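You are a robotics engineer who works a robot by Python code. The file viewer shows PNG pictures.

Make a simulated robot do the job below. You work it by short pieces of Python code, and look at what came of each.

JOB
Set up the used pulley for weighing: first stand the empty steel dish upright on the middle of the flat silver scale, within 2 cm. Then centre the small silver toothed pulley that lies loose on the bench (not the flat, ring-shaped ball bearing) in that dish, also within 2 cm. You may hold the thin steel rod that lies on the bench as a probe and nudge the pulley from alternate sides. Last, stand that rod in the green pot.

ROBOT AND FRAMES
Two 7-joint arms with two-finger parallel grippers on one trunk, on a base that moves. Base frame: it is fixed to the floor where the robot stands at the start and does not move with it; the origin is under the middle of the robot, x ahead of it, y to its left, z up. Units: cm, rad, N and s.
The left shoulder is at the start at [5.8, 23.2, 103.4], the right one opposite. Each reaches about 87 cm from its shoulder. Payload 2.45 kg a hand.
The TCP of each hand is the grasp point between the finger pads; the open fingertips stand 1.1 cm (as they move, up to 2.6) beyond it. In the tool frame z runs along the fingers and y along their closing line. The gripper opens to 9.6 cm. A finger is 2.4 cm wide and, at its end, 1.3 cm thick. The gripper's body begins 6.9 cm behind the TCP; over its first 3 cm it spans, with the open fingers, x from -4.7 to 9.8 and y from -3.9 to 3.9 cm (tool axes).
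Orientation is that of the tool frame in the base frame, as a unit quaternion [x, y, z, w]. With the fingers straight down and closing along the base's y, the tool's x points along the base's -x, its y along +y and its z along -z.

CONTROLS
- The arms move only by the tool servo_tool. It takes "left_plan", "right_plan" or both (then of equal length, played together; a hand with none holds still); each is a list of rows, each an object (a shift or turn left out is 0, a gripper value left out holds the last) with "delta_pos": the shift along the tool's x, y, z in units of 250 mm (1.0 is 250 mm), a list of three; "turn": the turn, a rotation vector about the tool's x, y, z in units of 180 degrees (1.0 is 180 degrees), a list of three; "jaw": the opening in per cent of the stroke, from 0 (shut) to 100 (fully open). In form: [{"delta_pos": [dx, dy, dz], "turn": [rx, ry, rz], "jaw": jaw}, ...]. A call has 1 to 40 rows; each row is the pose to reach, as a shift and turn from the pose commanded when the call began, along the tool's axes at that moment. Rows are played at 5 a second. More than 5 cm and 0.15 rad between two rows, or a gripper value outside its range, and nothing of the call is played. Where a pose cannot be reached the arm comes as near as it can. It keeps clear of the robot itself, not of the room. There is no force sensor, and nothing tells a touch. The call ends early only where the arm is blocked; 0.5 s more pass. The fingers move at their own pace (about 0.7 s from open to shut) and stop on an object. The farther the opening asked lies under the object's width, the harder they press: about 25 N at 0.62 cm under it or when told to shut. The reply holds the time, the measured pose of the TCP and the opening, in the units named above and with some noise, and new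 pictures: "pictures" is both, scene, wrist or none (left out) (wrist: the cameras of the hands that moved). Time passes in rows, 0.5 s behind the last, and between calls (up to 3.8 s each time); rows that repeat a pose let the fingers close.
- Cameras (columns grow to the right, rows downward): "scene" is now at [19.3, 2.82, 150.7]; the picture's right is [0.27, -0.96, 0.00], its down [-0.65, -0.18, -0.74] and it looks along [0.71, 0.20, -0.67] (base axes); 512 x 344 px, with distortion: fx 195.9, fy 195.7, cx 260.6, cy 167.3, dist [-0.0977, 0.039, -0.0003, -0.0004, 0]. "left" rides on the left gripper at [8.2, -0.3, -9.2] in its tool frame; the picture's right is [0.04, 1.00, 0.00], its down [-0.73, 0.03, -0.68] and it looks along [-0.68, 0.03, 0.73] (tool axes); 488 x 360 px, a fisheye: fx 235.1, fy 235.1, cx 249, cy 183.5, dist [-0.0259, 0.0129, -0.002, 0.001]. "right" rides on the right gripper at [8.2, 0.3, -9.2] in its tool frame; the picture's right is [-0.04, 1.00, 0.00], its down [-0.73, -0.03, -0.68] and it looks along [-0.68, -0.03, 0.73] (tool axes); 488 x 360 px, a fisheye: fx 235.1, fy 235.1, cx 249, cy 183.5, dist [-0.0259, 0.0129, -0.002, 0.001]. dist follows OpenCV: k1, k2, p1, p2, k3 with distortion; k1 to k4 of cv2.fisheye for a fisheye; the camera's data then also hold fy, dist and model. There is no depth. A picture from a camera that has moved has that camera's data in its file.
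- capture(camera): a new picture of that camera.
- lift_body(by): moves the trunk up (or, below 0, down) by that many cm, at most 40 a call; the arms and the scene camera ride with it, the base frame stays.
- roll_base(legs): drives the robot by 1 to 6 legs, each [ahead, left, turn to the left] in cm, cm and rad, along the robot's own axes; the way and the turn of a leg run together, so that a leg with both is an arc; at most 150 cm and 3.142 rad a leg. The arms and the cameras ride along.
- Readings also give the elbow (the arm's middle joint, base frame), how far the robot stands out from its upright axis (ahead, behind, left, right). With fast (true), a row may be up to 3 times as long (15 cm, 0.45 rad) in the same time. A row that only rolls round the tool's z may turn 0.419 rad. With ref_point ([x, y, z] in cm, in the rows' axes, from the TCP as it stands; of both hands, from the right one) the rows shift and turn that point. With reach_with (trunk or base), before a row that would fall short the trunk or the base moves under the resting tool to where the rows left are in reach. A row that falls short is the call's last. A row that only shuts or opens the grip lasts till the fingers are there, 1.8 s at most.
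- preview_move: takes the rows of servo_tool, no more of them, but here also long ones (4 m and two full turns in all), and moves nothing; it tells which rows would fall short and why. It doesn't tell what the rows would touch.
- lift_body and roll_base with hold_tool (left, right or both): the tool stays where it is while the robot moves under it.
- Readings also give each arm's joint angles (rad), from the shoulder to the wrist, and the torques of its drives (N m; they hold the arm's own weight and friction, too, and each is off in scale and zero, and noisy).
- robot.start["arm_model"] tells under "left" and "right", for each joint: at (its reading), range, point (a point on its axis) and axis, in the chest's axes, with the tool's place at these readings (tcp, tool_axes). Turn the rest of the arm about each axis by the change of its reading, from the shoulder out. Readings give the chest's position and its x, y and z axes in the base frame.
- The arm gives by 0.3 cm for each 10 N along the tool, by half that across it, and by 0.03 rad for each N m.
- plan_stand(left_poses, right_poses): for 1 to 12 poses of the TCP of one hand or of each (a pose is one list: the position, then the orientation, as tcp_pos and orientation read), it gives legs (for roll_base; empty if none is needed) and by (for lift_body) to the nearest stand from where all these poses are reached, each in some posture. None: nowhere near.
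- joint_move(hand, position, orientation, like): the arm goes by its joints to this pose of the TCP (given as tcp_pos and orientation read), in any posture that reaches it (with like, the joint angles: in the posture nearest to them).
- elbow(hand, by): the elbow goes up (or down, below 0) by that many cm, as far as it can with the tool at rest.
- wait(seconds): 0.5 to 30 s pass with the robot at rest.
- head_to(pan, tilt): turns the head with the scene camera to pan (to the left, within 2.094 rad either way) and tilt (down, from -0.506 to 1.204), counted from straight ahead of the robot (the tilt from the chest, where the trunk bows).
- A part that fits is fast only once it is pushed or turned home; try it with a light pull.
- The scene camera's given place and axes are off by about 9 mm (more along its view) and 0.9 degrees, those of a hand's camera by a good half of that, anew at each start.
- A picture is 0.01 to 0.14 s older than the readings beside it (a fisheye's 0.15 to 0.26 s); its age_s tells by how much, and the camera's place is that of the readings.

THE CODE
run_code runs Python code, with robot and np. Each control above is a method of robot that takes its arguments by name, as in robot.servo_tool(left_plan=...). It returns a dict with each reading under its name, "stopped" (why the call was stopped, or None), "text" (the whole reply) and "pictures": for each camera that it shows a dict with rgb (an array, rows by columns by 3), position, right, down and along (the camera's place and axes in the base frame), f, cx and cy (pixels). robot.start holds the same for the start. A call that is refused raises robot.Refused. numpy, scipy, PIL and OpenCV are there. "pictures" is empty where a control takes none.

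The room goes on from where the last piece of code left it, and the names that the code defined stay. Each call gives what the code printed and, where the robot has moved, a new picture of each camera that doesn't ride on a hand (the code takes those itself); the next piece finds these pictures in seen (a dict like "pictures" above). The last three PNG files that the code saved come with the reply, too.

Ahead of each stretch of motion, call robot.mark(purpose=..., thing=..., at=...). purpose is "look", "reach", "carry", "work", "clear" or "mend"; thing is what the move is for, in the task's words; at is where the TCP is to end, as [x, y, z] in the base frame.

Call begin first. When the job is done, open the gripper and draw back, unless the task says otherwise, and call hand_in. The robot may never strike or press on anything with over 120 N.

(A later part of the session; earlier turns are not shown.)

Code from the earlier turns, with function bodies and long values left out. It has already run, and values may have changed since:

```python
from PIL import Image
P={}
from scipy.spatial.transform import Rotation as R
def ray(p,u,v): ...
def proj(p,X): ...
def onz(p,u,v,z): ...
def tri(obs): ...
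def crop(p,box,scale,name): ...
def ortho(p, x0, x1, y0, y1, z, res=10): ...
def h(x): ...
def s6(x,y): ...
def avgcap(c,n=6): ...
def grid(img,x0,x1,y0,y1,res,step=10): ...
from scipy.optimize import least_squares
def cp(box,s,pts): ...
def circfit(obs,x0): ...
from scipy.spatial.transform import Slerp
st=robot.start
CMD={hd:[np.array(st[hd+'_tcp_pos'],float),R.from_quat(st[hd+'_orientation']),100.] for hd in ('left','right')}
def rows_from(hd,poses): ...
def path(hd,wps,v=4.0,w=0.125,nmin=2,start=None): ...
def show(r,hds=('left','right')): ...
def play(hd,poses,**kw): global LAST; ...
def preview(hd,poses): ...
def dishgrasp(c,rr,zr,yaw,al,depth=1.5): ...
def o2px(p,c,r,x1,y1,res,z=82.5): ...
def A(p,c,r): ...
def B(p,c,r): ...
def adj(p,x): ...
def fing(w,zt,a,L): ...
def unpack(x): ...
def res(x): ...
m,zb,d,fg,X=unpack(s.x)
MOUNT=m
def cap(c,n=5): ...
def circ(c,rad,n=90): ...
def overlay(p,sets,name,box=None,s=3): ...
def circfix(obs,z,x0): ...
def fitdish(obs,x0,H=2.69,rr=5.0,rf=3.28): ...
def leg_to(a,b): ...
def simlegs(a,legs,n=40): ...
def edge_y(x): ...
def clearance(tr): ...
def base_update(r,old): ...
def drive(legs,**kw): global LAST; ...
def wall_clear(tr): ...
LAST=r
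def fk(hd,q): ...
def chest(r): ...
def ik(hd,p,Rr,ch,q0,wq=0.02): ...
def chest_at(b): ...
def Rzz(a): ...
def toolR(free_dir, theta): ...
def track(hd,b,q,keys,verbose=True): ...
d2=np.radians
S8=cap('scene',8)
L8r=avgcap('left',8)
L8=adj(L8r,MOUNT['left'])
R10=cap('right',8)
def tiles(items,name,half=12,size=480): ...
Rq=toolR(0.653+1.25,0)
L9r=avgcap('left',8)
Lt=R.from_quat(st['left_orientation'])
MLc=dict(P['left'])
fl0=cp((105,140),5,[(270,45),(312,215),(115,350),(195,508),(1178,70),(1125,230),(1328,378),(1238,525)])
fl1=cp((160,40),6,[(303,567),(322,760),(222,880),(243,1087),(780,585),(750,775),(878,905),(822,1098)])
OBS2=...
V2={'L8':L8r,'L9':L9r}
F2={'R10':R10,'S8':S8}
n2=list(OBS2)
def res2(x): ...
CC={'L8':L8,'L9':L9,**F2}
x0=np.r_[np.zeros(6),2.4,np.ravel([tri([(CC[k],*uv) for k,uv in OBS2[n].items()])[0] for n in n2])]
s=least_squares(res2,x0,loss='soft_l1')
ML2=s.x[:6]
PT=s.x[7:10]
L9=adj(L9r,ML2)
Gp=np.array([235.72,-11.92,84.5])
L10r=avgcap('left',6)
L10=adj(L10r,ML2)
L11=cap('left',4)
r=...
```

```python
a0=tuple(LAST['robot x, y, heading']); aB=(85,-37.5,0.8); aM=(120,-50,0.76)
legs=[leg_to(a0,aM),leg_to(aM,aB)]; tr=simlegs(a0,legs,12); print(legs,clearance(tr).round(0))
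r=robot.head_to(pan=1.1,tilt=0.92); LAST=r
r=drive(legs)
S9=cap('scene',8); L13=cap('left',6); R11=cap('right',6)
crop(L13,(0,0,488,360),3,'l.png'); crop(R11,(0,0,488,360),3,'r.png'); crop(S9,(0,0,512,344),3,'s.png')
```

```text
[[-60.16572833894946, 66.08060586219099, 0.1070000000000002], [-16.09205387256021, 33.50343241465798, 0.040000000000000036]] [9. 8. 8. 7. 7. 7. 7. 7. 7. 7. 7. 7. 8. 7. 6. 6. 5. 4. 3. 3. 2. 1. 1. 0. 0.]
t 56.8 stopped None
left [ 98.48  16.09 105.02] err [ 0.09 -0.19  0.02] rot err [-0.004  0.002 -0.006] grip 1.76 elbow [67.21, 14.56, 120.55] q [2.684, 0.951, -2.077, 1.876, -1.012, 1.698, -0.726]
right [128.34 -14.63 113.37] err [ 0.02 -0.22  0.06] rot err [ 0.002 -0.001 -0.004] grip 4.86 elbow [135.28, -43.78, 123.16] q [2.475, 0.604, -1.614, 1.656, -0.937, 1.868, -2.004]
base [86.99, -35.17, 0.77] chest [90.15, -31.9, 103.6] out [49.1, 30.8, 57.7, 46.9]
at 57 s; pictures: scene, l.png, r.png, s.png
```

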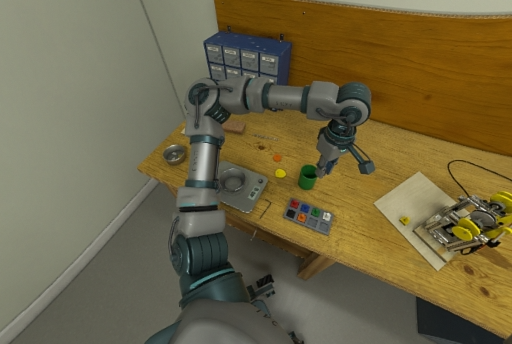

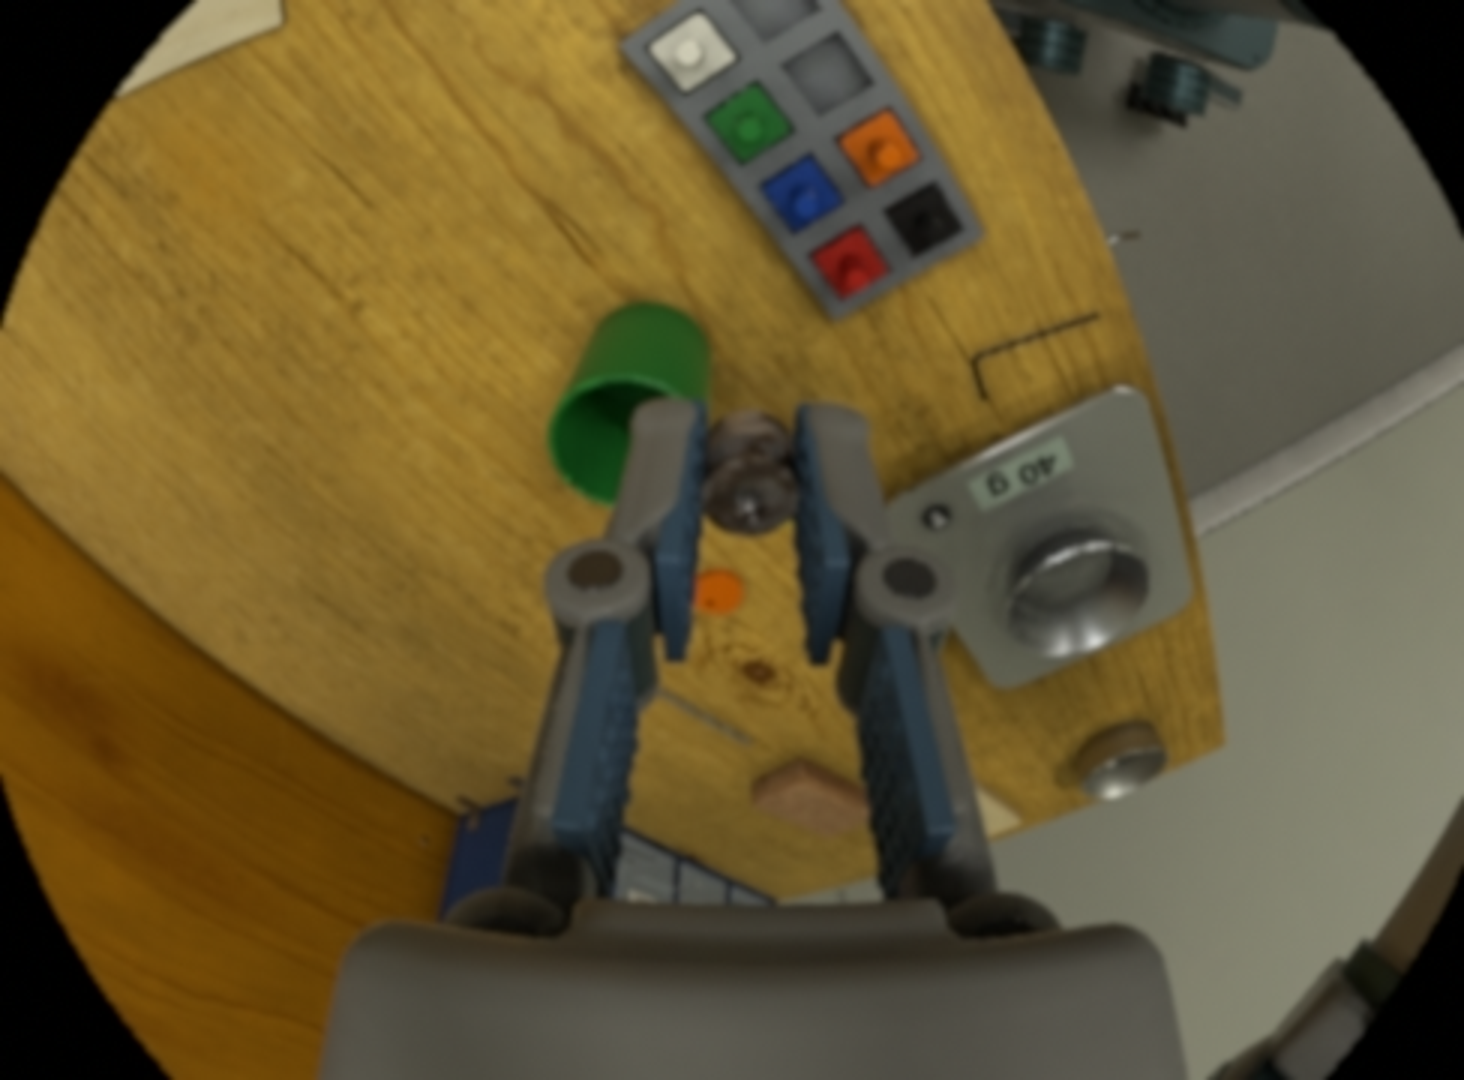

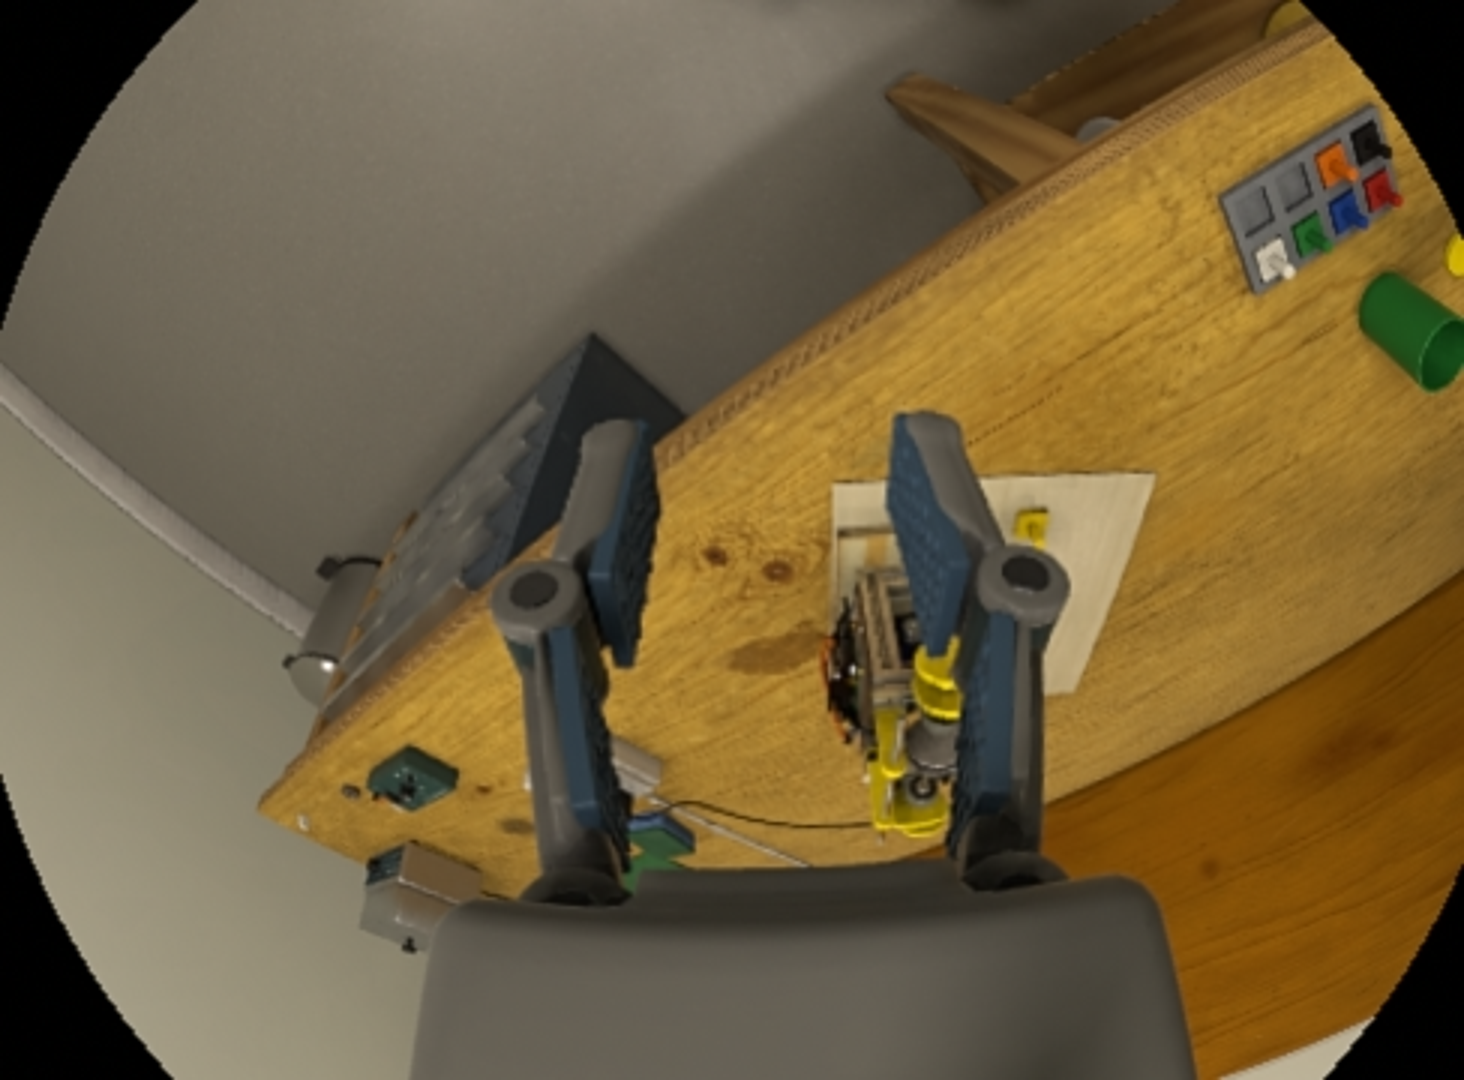

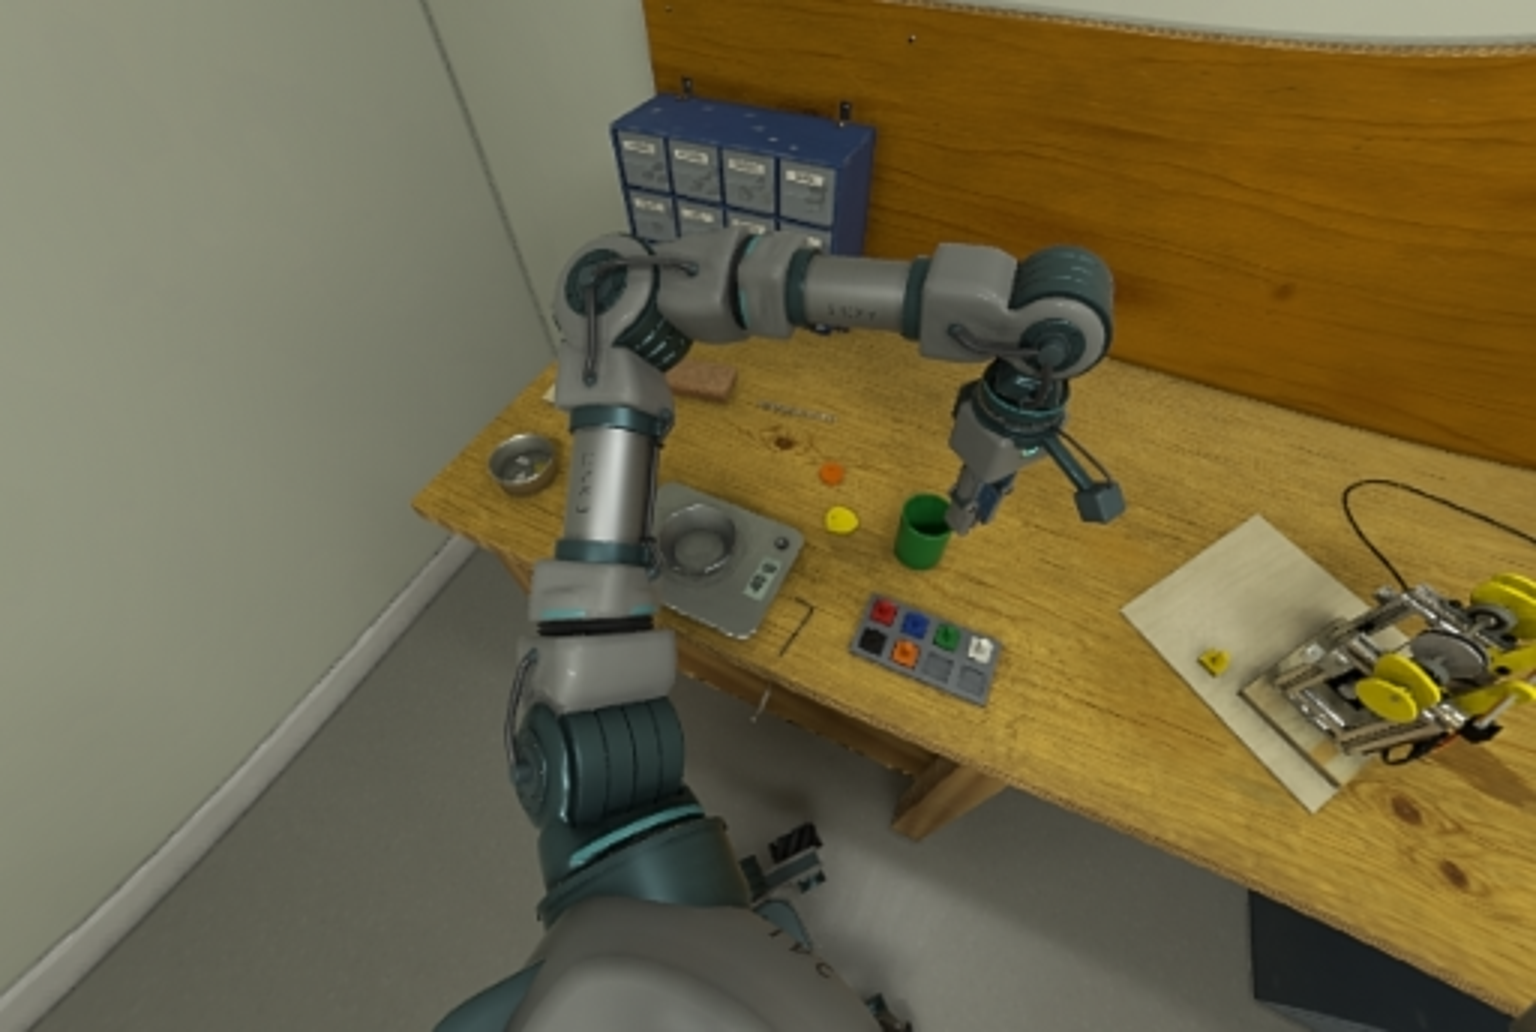

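```python
a=[grid(ortho(p,54,104,0,52,z,12),54,104,0,52,12,5) for p,z in ((S9,82.0),(L13,82.0))]
Image.fromarray(np.hstack(a)).save('o1.png')
overlay(L13,[circ((69.1,15.4,86.6),5.0,40),circ((69.1,15.4,83.9),3.28,30),[[66.56,44.95,82],[79.69,45.2,82]]],'a.png',box=(130,80,410,290),s=5)
overlay(S9,[circ((69.1,15.4,86.6),5.0,30),[[66.56,44.95,82],[79.69,45.2,82]]],'b.png',box=(200,100,340,220),s=9)
for hd in CMD:
    CMD[hd][0]=np.array(LAST[hd+'_tcp_pos']); CMD[hd][1]=R.from_quat(LAST[hd+'_orientation'])
Rd=toolR(d2(160),0)
Rrod=toolR(np.pi+0.02,d2(10)); Rpot=toolR(d2(200),-d2(70))
pp=path('left',[((69.1,15.4,91.5),Rd,10)]); print(len(pp))
preview('left',pp+[((69.1,15.4,86.8),Rd,10),((69.5,17,95),Rd,10),((77.5,45,89),Rrod,20),((77.5,45,84.3),Rrod,20),((78,44,95),Rrod,0),((96,24.5,104),Rpot,0),((96,24.5,94),Rpot,0)]);
```

```text
10
every row is in reach
at 57 s; pictures: scene, o1.png, a.png, b.png
```

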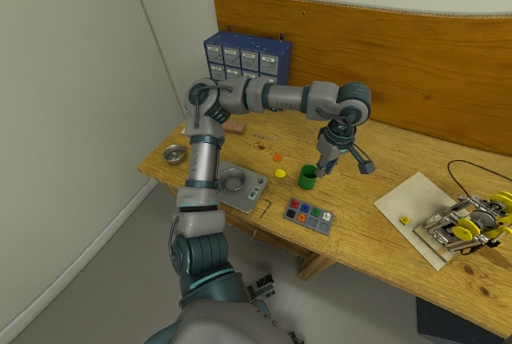

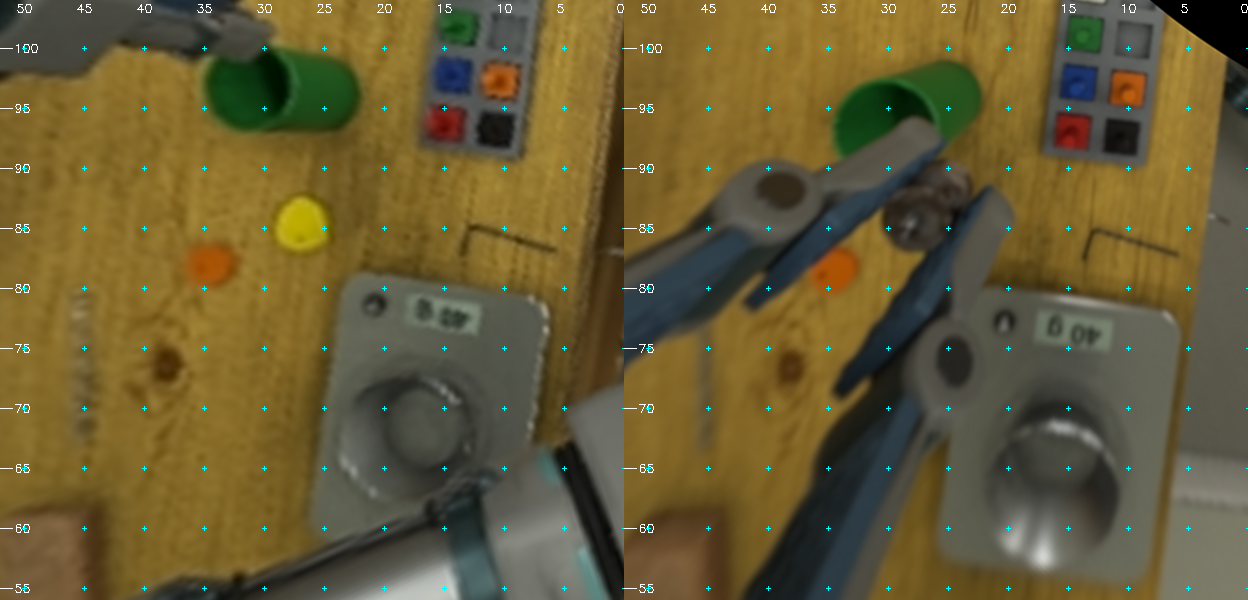

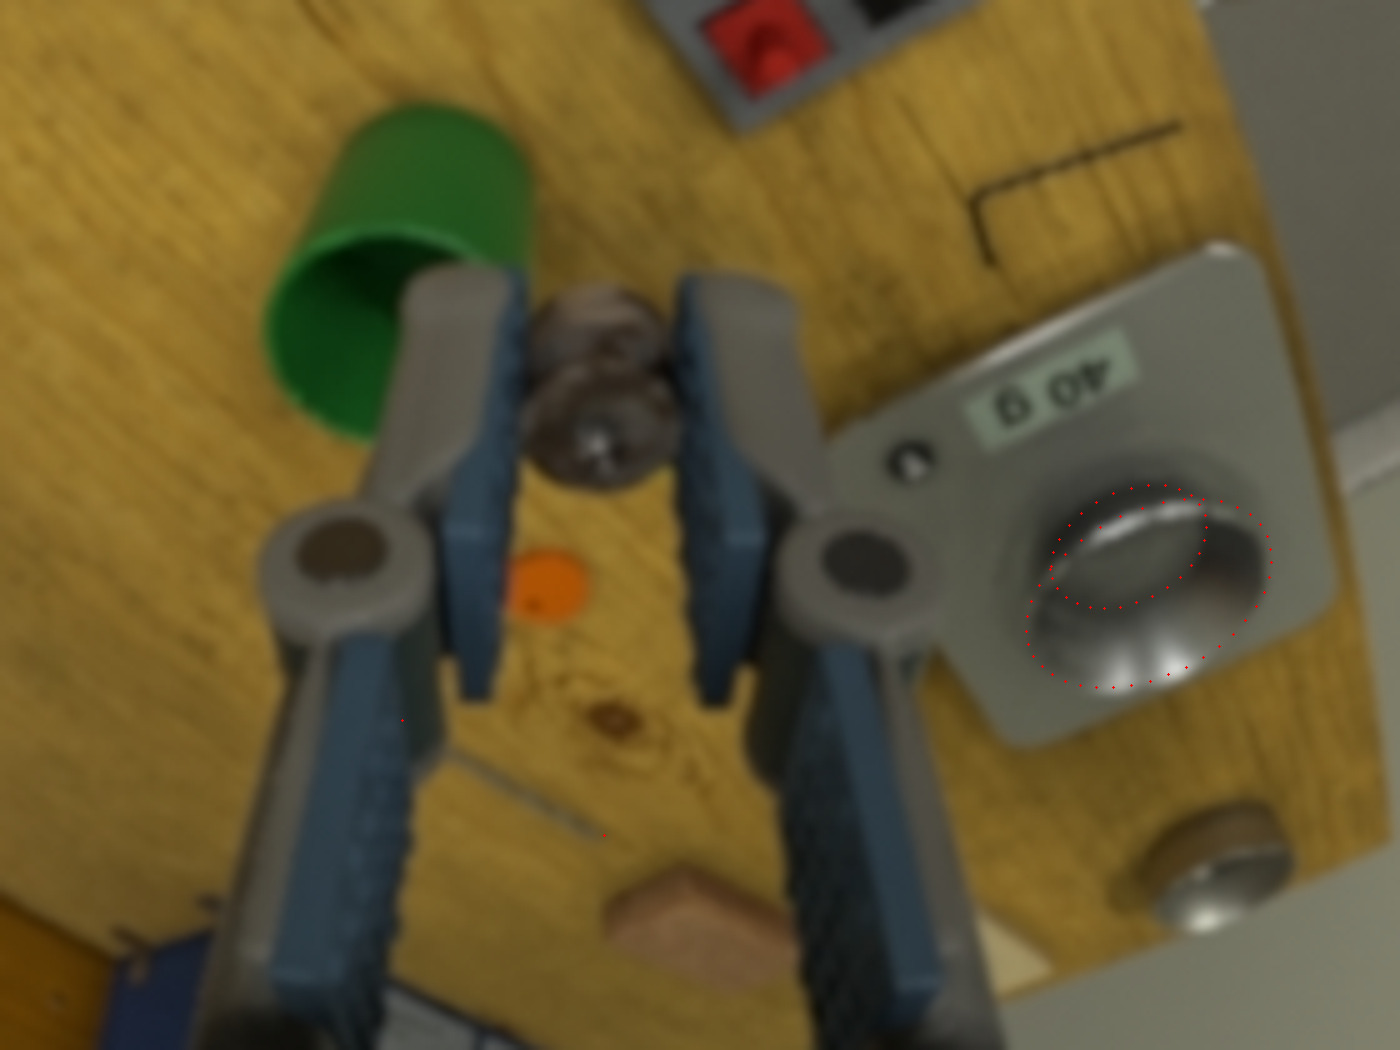

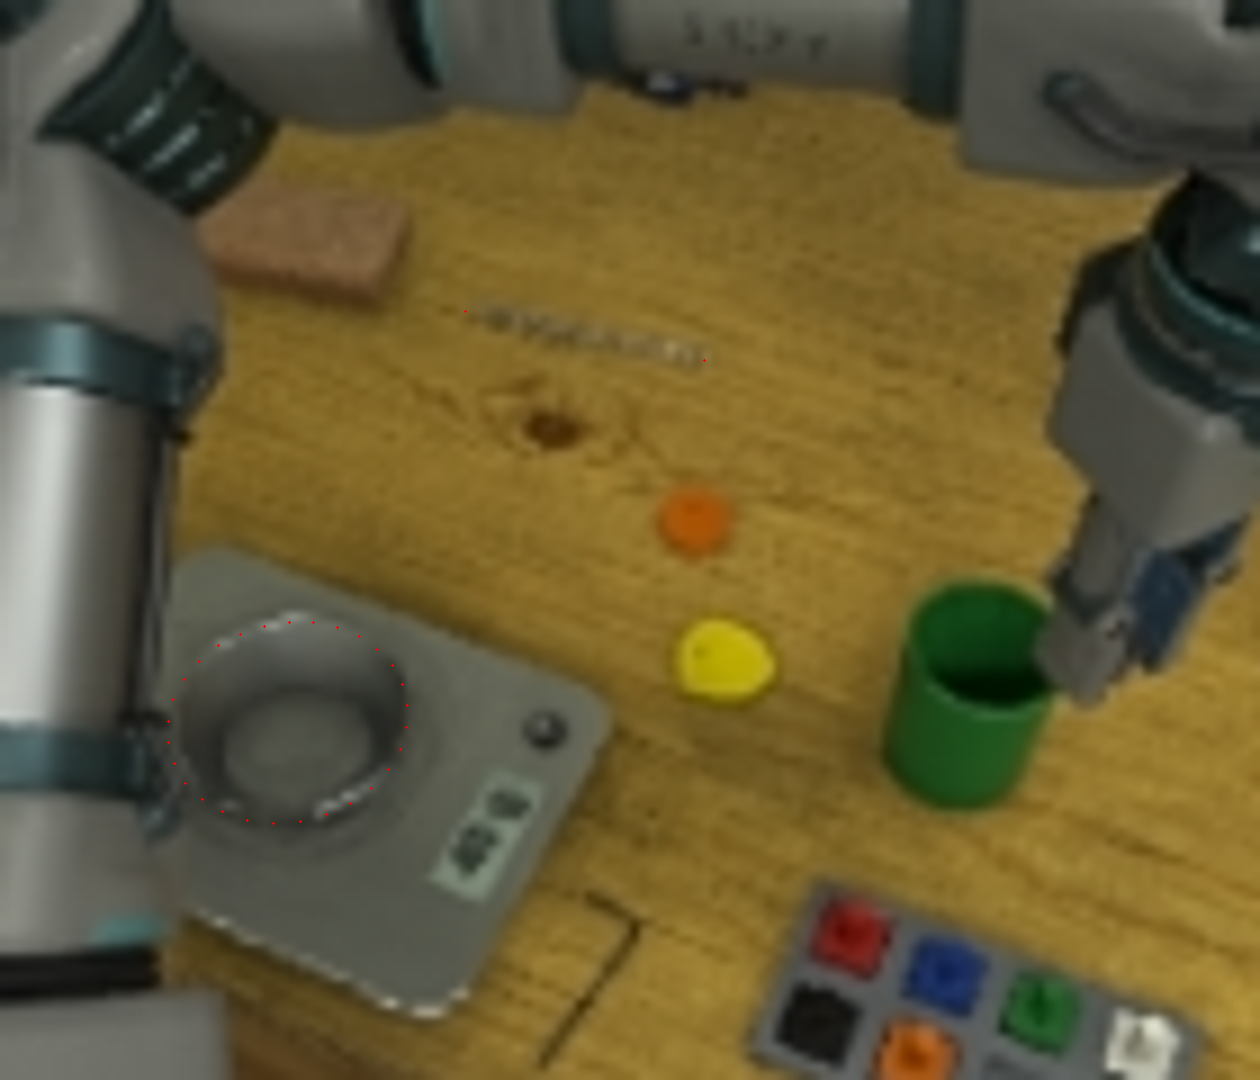

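```python
robot.mark(purpose='carry',thing='small silver toothed pulley',at=[69.1,15.5,86.8])
r0=CMD['left'][1]; Rmid=Slerp([0,1],R.concatenate([r0,Rd]))(0.8)
r=play('left',path('left',[((74,15.6,95),Rmid,10),((69.1,15.5,90.3),Rd,10)],v=3.6))
L14r=avgcap('left',8); L14=adj(L14r,MOUNT['left'])
overlay(L14,[circ((69.1,15.4,86.6),5.0,60),circ((69.1,15.4,83.9),3.28,40)],'a.png',box=(130,20,370,240),s=5)
crop(L14,(0,0,488,360),3,'l.png')
```

```text
t 61.2 stopped None
left [69.35 15.72 90.15] err [ 0.25  0.22 -0.15] rot err [ 0.006 -0.001 -0.007] grip 1.76 elbow [43.0, -1.93, 104.9] q [1.686, 2.091, -1.239, 2.353, -1.36, 1.731, -0.841]
base [87.02, -35.21, 0.77] chest [90.02, -31.95, 103.45] out [48.7, 30.9, 61.3, 46.8]
at 61 s; pictures: scene, a.png, l.png
```

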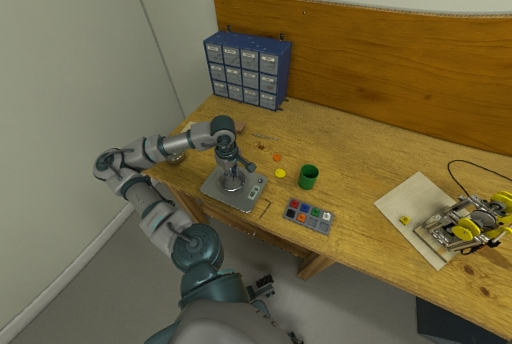

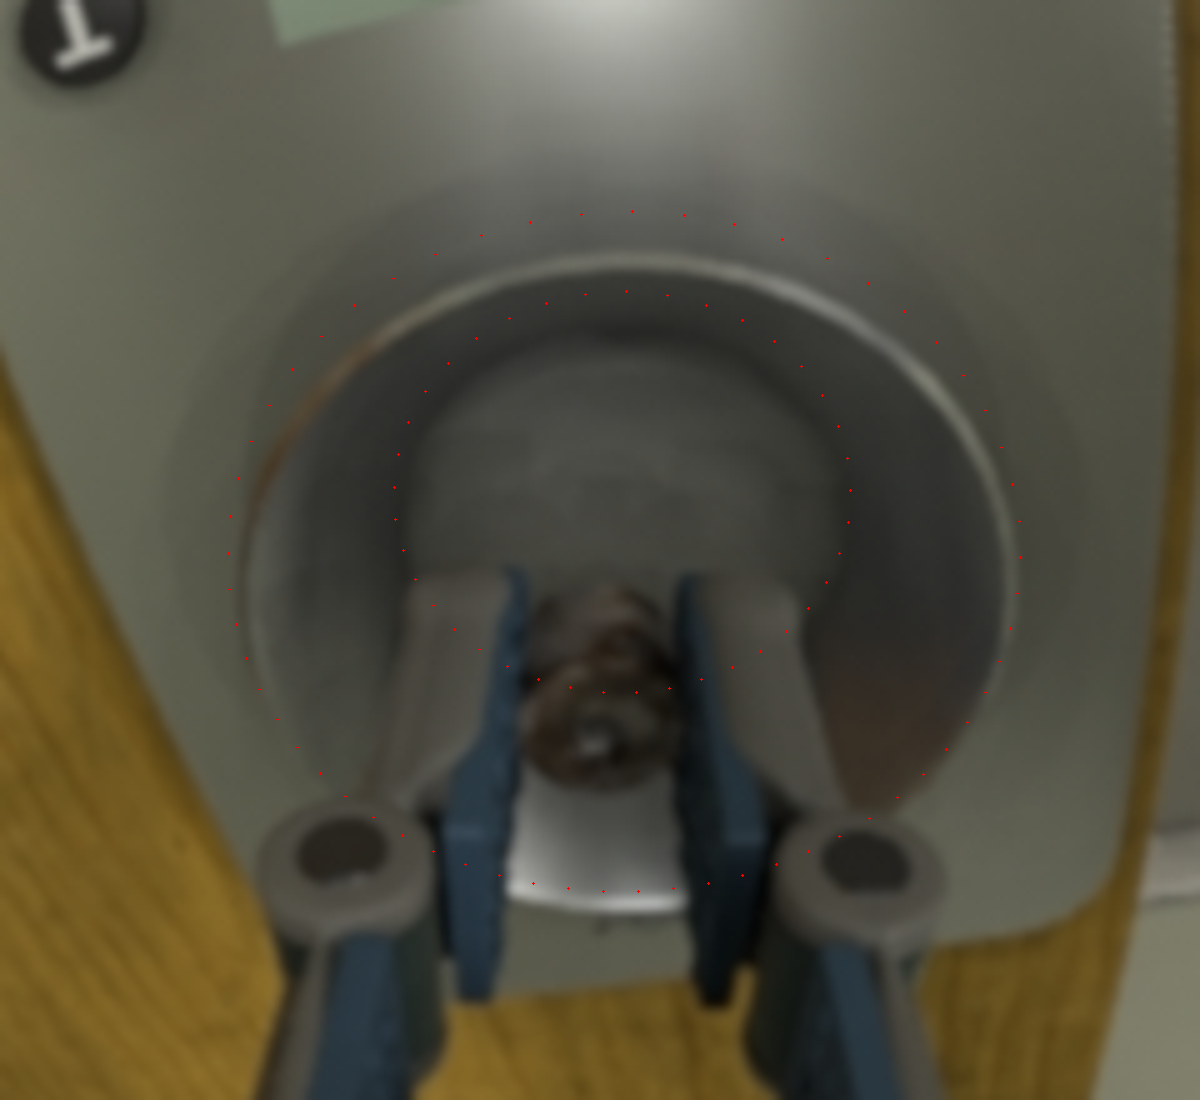

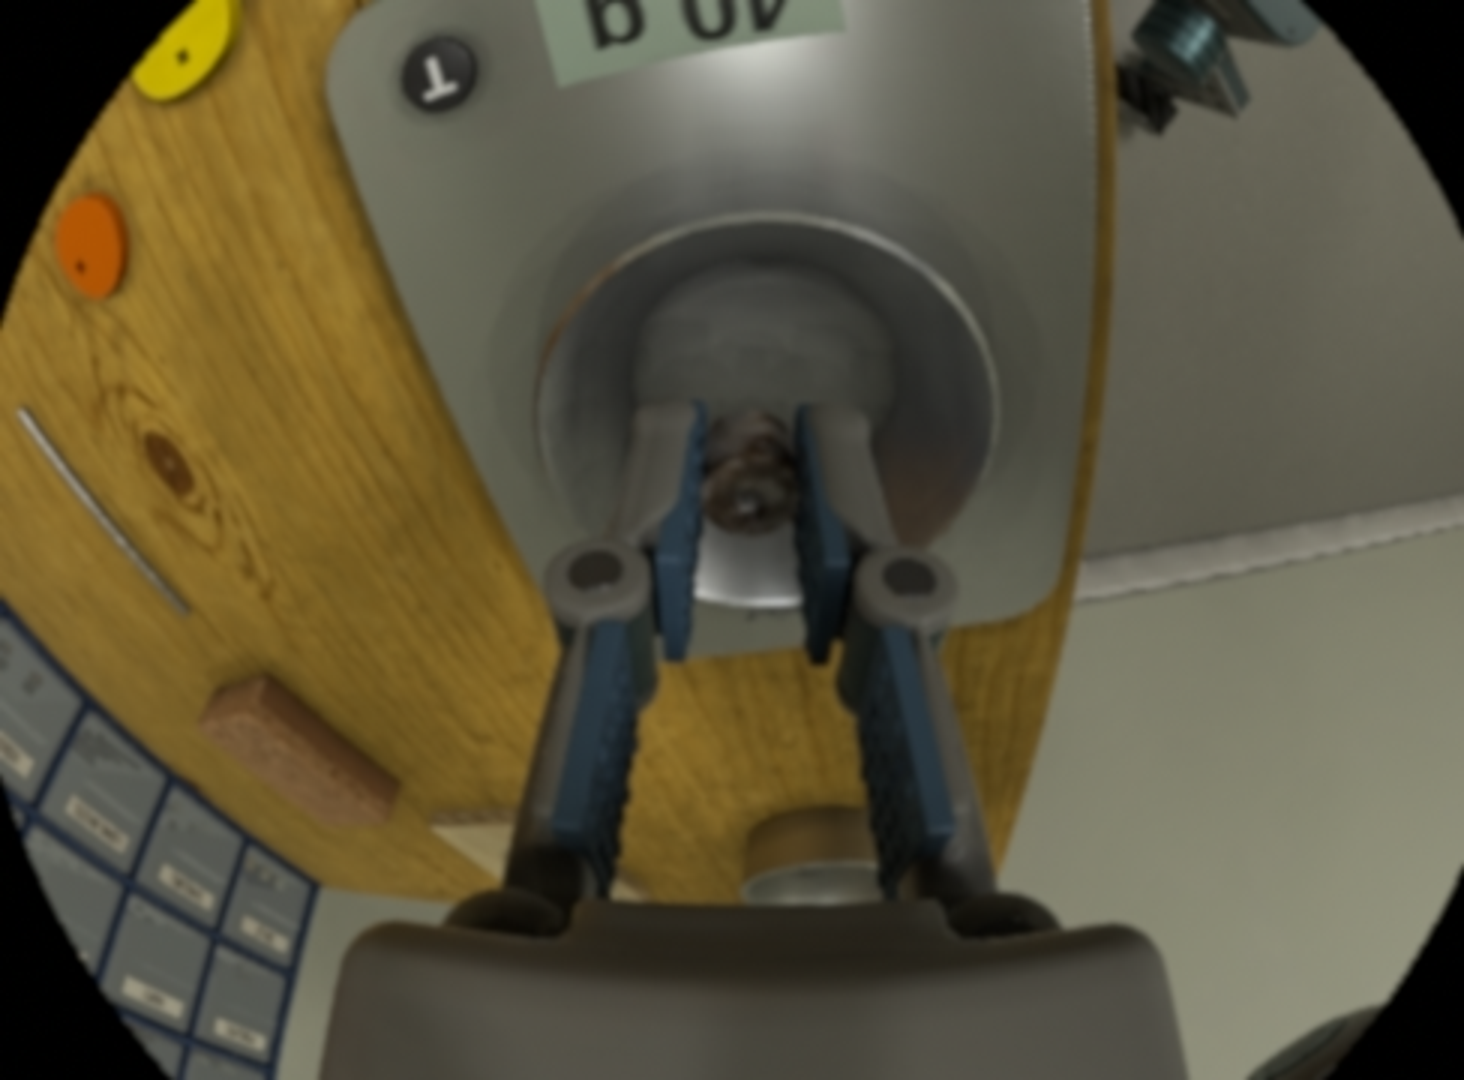

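```python
rim14=cp((130,20),5,[(630,260),(530,272),(440,302),(360,357),(290,440),(255,520),(247,600),(262,680),(730,272),(820,305),(900,358),(965,435),(1003,520),(1011,590),(1000,670),(540,893),(610,904),(680,901)])
def fitrim(p,pts,rr,x0):
    def f(x): return [np.hypot(*(onz(p,u,v,x[2])[:2]-x[:2]))-rr for u,v in pts]
    s=least_squares(f,x0); return s.x,np.std(s.fun)
print(fitrim(L14,rim14,4.9,[69,15,86.6]),circfix([(L14,rim14)],86.6,[69,15,5]))
a=[grid(ortho(p,54,86,2,28,83.5,19),54,86,2,28,19,2) for p in (L14,L13)]
Image.fromarray(np.hstack(a)).save('o1.png')
S10=cap('scene',8); crop(S10,(195,130,345,230),8,'b.png')
```

```text
(array([68.638, 15.478, 86.536]), np.float64(0.029467762850928884)) (array([68.68, 15.47,  4.87]), np.float64(0.029))
at 61 s; pictures: o1.png, b.png
```

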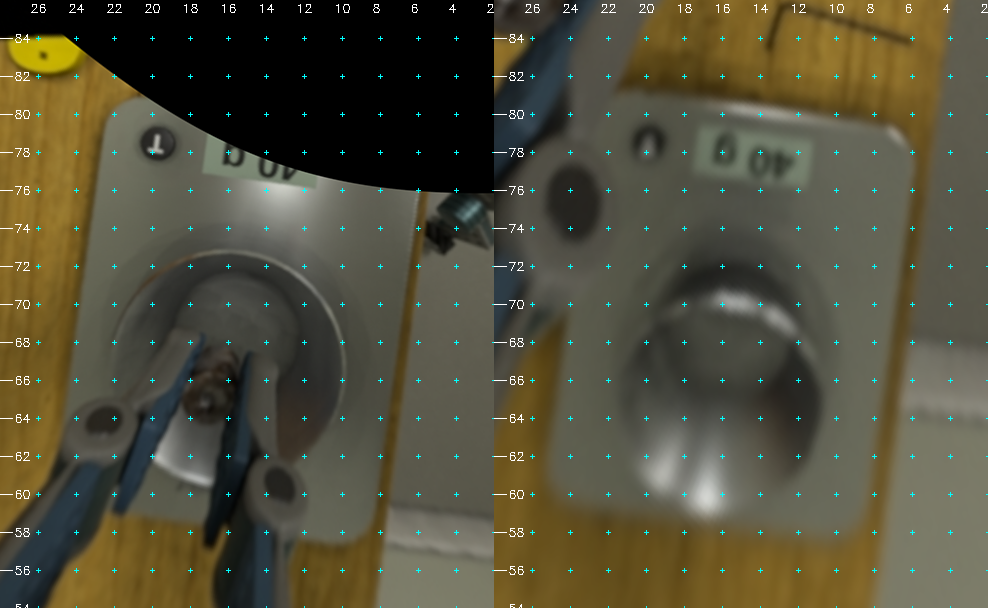

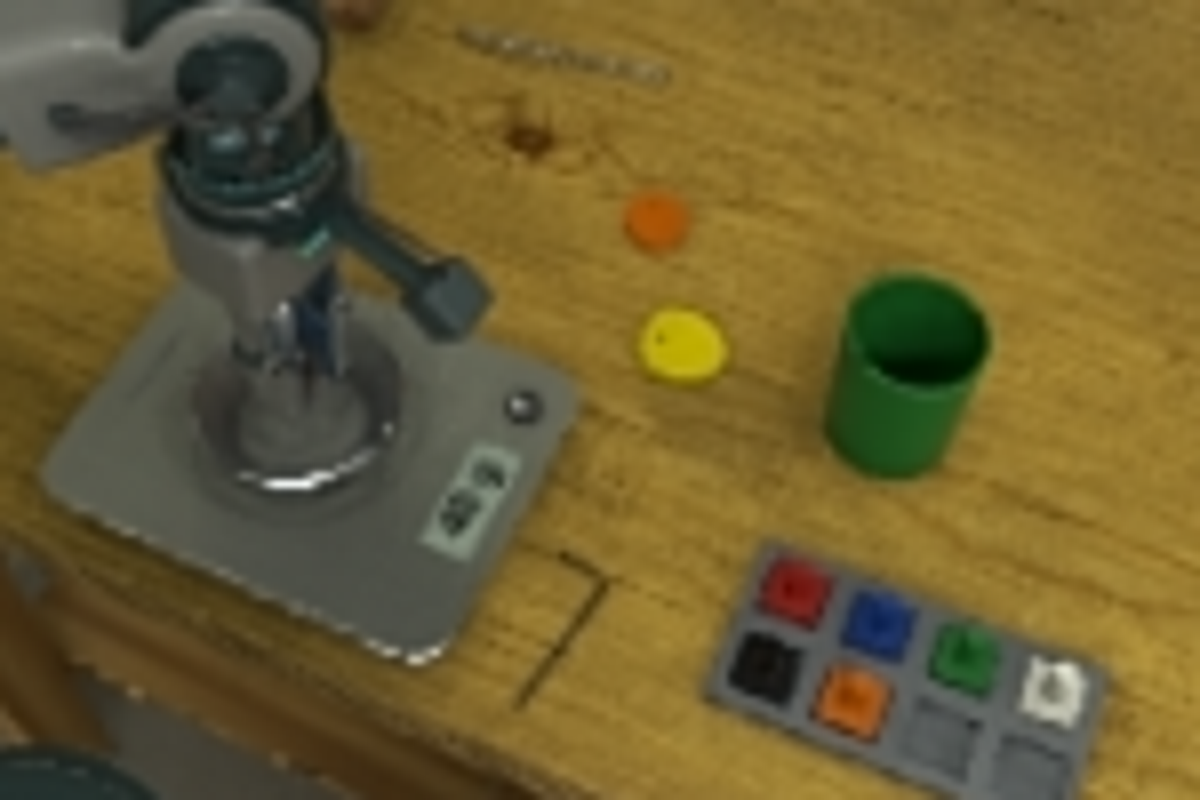

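```python
Pp=np.array([68.5,15.35,86.75])
r=play('left',path('left',[(Pp,Rd,10)],v=1.0))
L15=cap('left',6); S11=cap('scene',8)
crop(L15,(130,0,370,240),4,'a.png'); crop(S11,(240,172,272,208),20,'b.png')
```

```text
t 62.3 stopped None
left [68.65 15.31 86.88] err [ 0.15 -0.04  0.13] rot err [ 0.006 -0.001 -0.007] grip 1.76 elbow [42.76, -3.42, 105.52] q [1.656, 2.135, -1.346, 2.379, -1.44, 1.623, -0.873]
base [87.02, -35.21, 0.77] chest [90.02, -31.98, 103.46] out [48.6, 30.9, 60.5, 46.9]
at 62 s; pictures: scene, a.png, b.png
```

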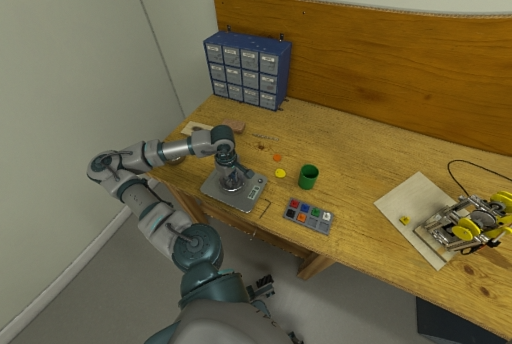

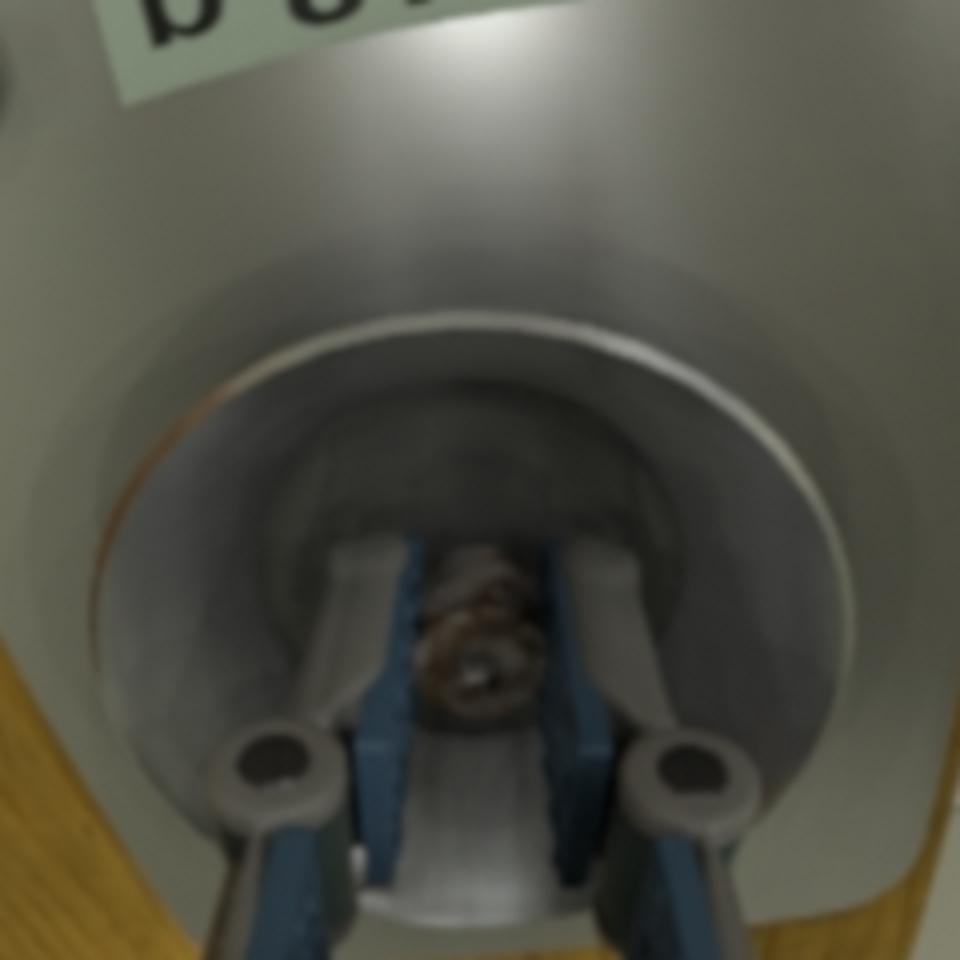

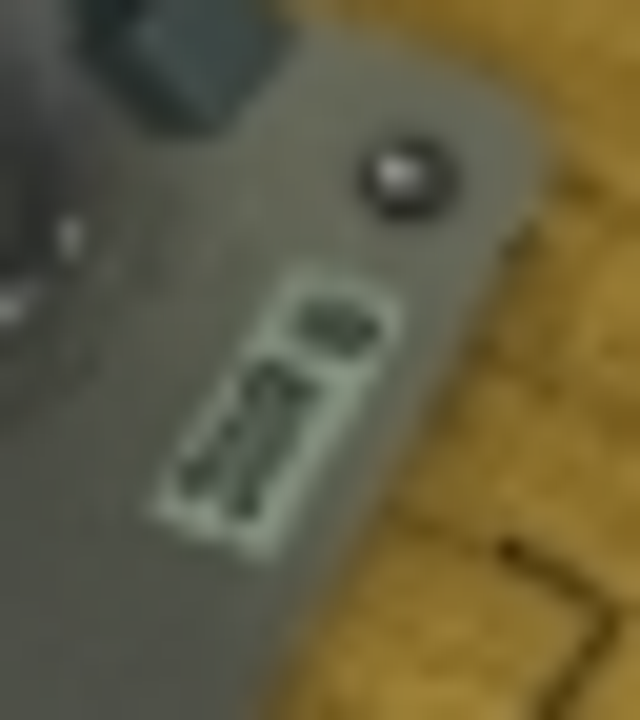

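```python
robot.mark(purpose='clear',thing='small silver toothed pulley',at=[68.6,15.4,92.5])
CMD['left'][2]=30
pp=[(Pp,Rd,30)]+path('left',[(Pp+[0.1,0.1,5.8],Rd,30)],v=2.0)
r=play('left',pp)
L16r=avgcap('left',8); L16=adj(L16r,MOUNT['left'])
overlay(L16,[circ((68.64,15.48,86.54),4.9,60),circ((68.64,15.48,85.5),.9,16)],'a.png',box=(150,0,360,210),s=5)
crop(L16,(0,0,488,360),3,'l.png')
```

```text
t 64.0 stopped None
left [68.78 15.37 92.39] err [ 0.18 -0.08 -0.16] rot err [ 0.006 -0.001 -0.007] grip 2.86 elbow [42.93, -2.5, 106.68] q [1.63, 2.11, -1.14, 2.339, -1.304, 1.752, -0.857]
base [87.02, -35.21, 0.77] chest [90.01, -31.95, 103.67] out [48.6, 30.9, 61.1, 46.9]
at 64 s; pictures: scene, a.png, l.png
```

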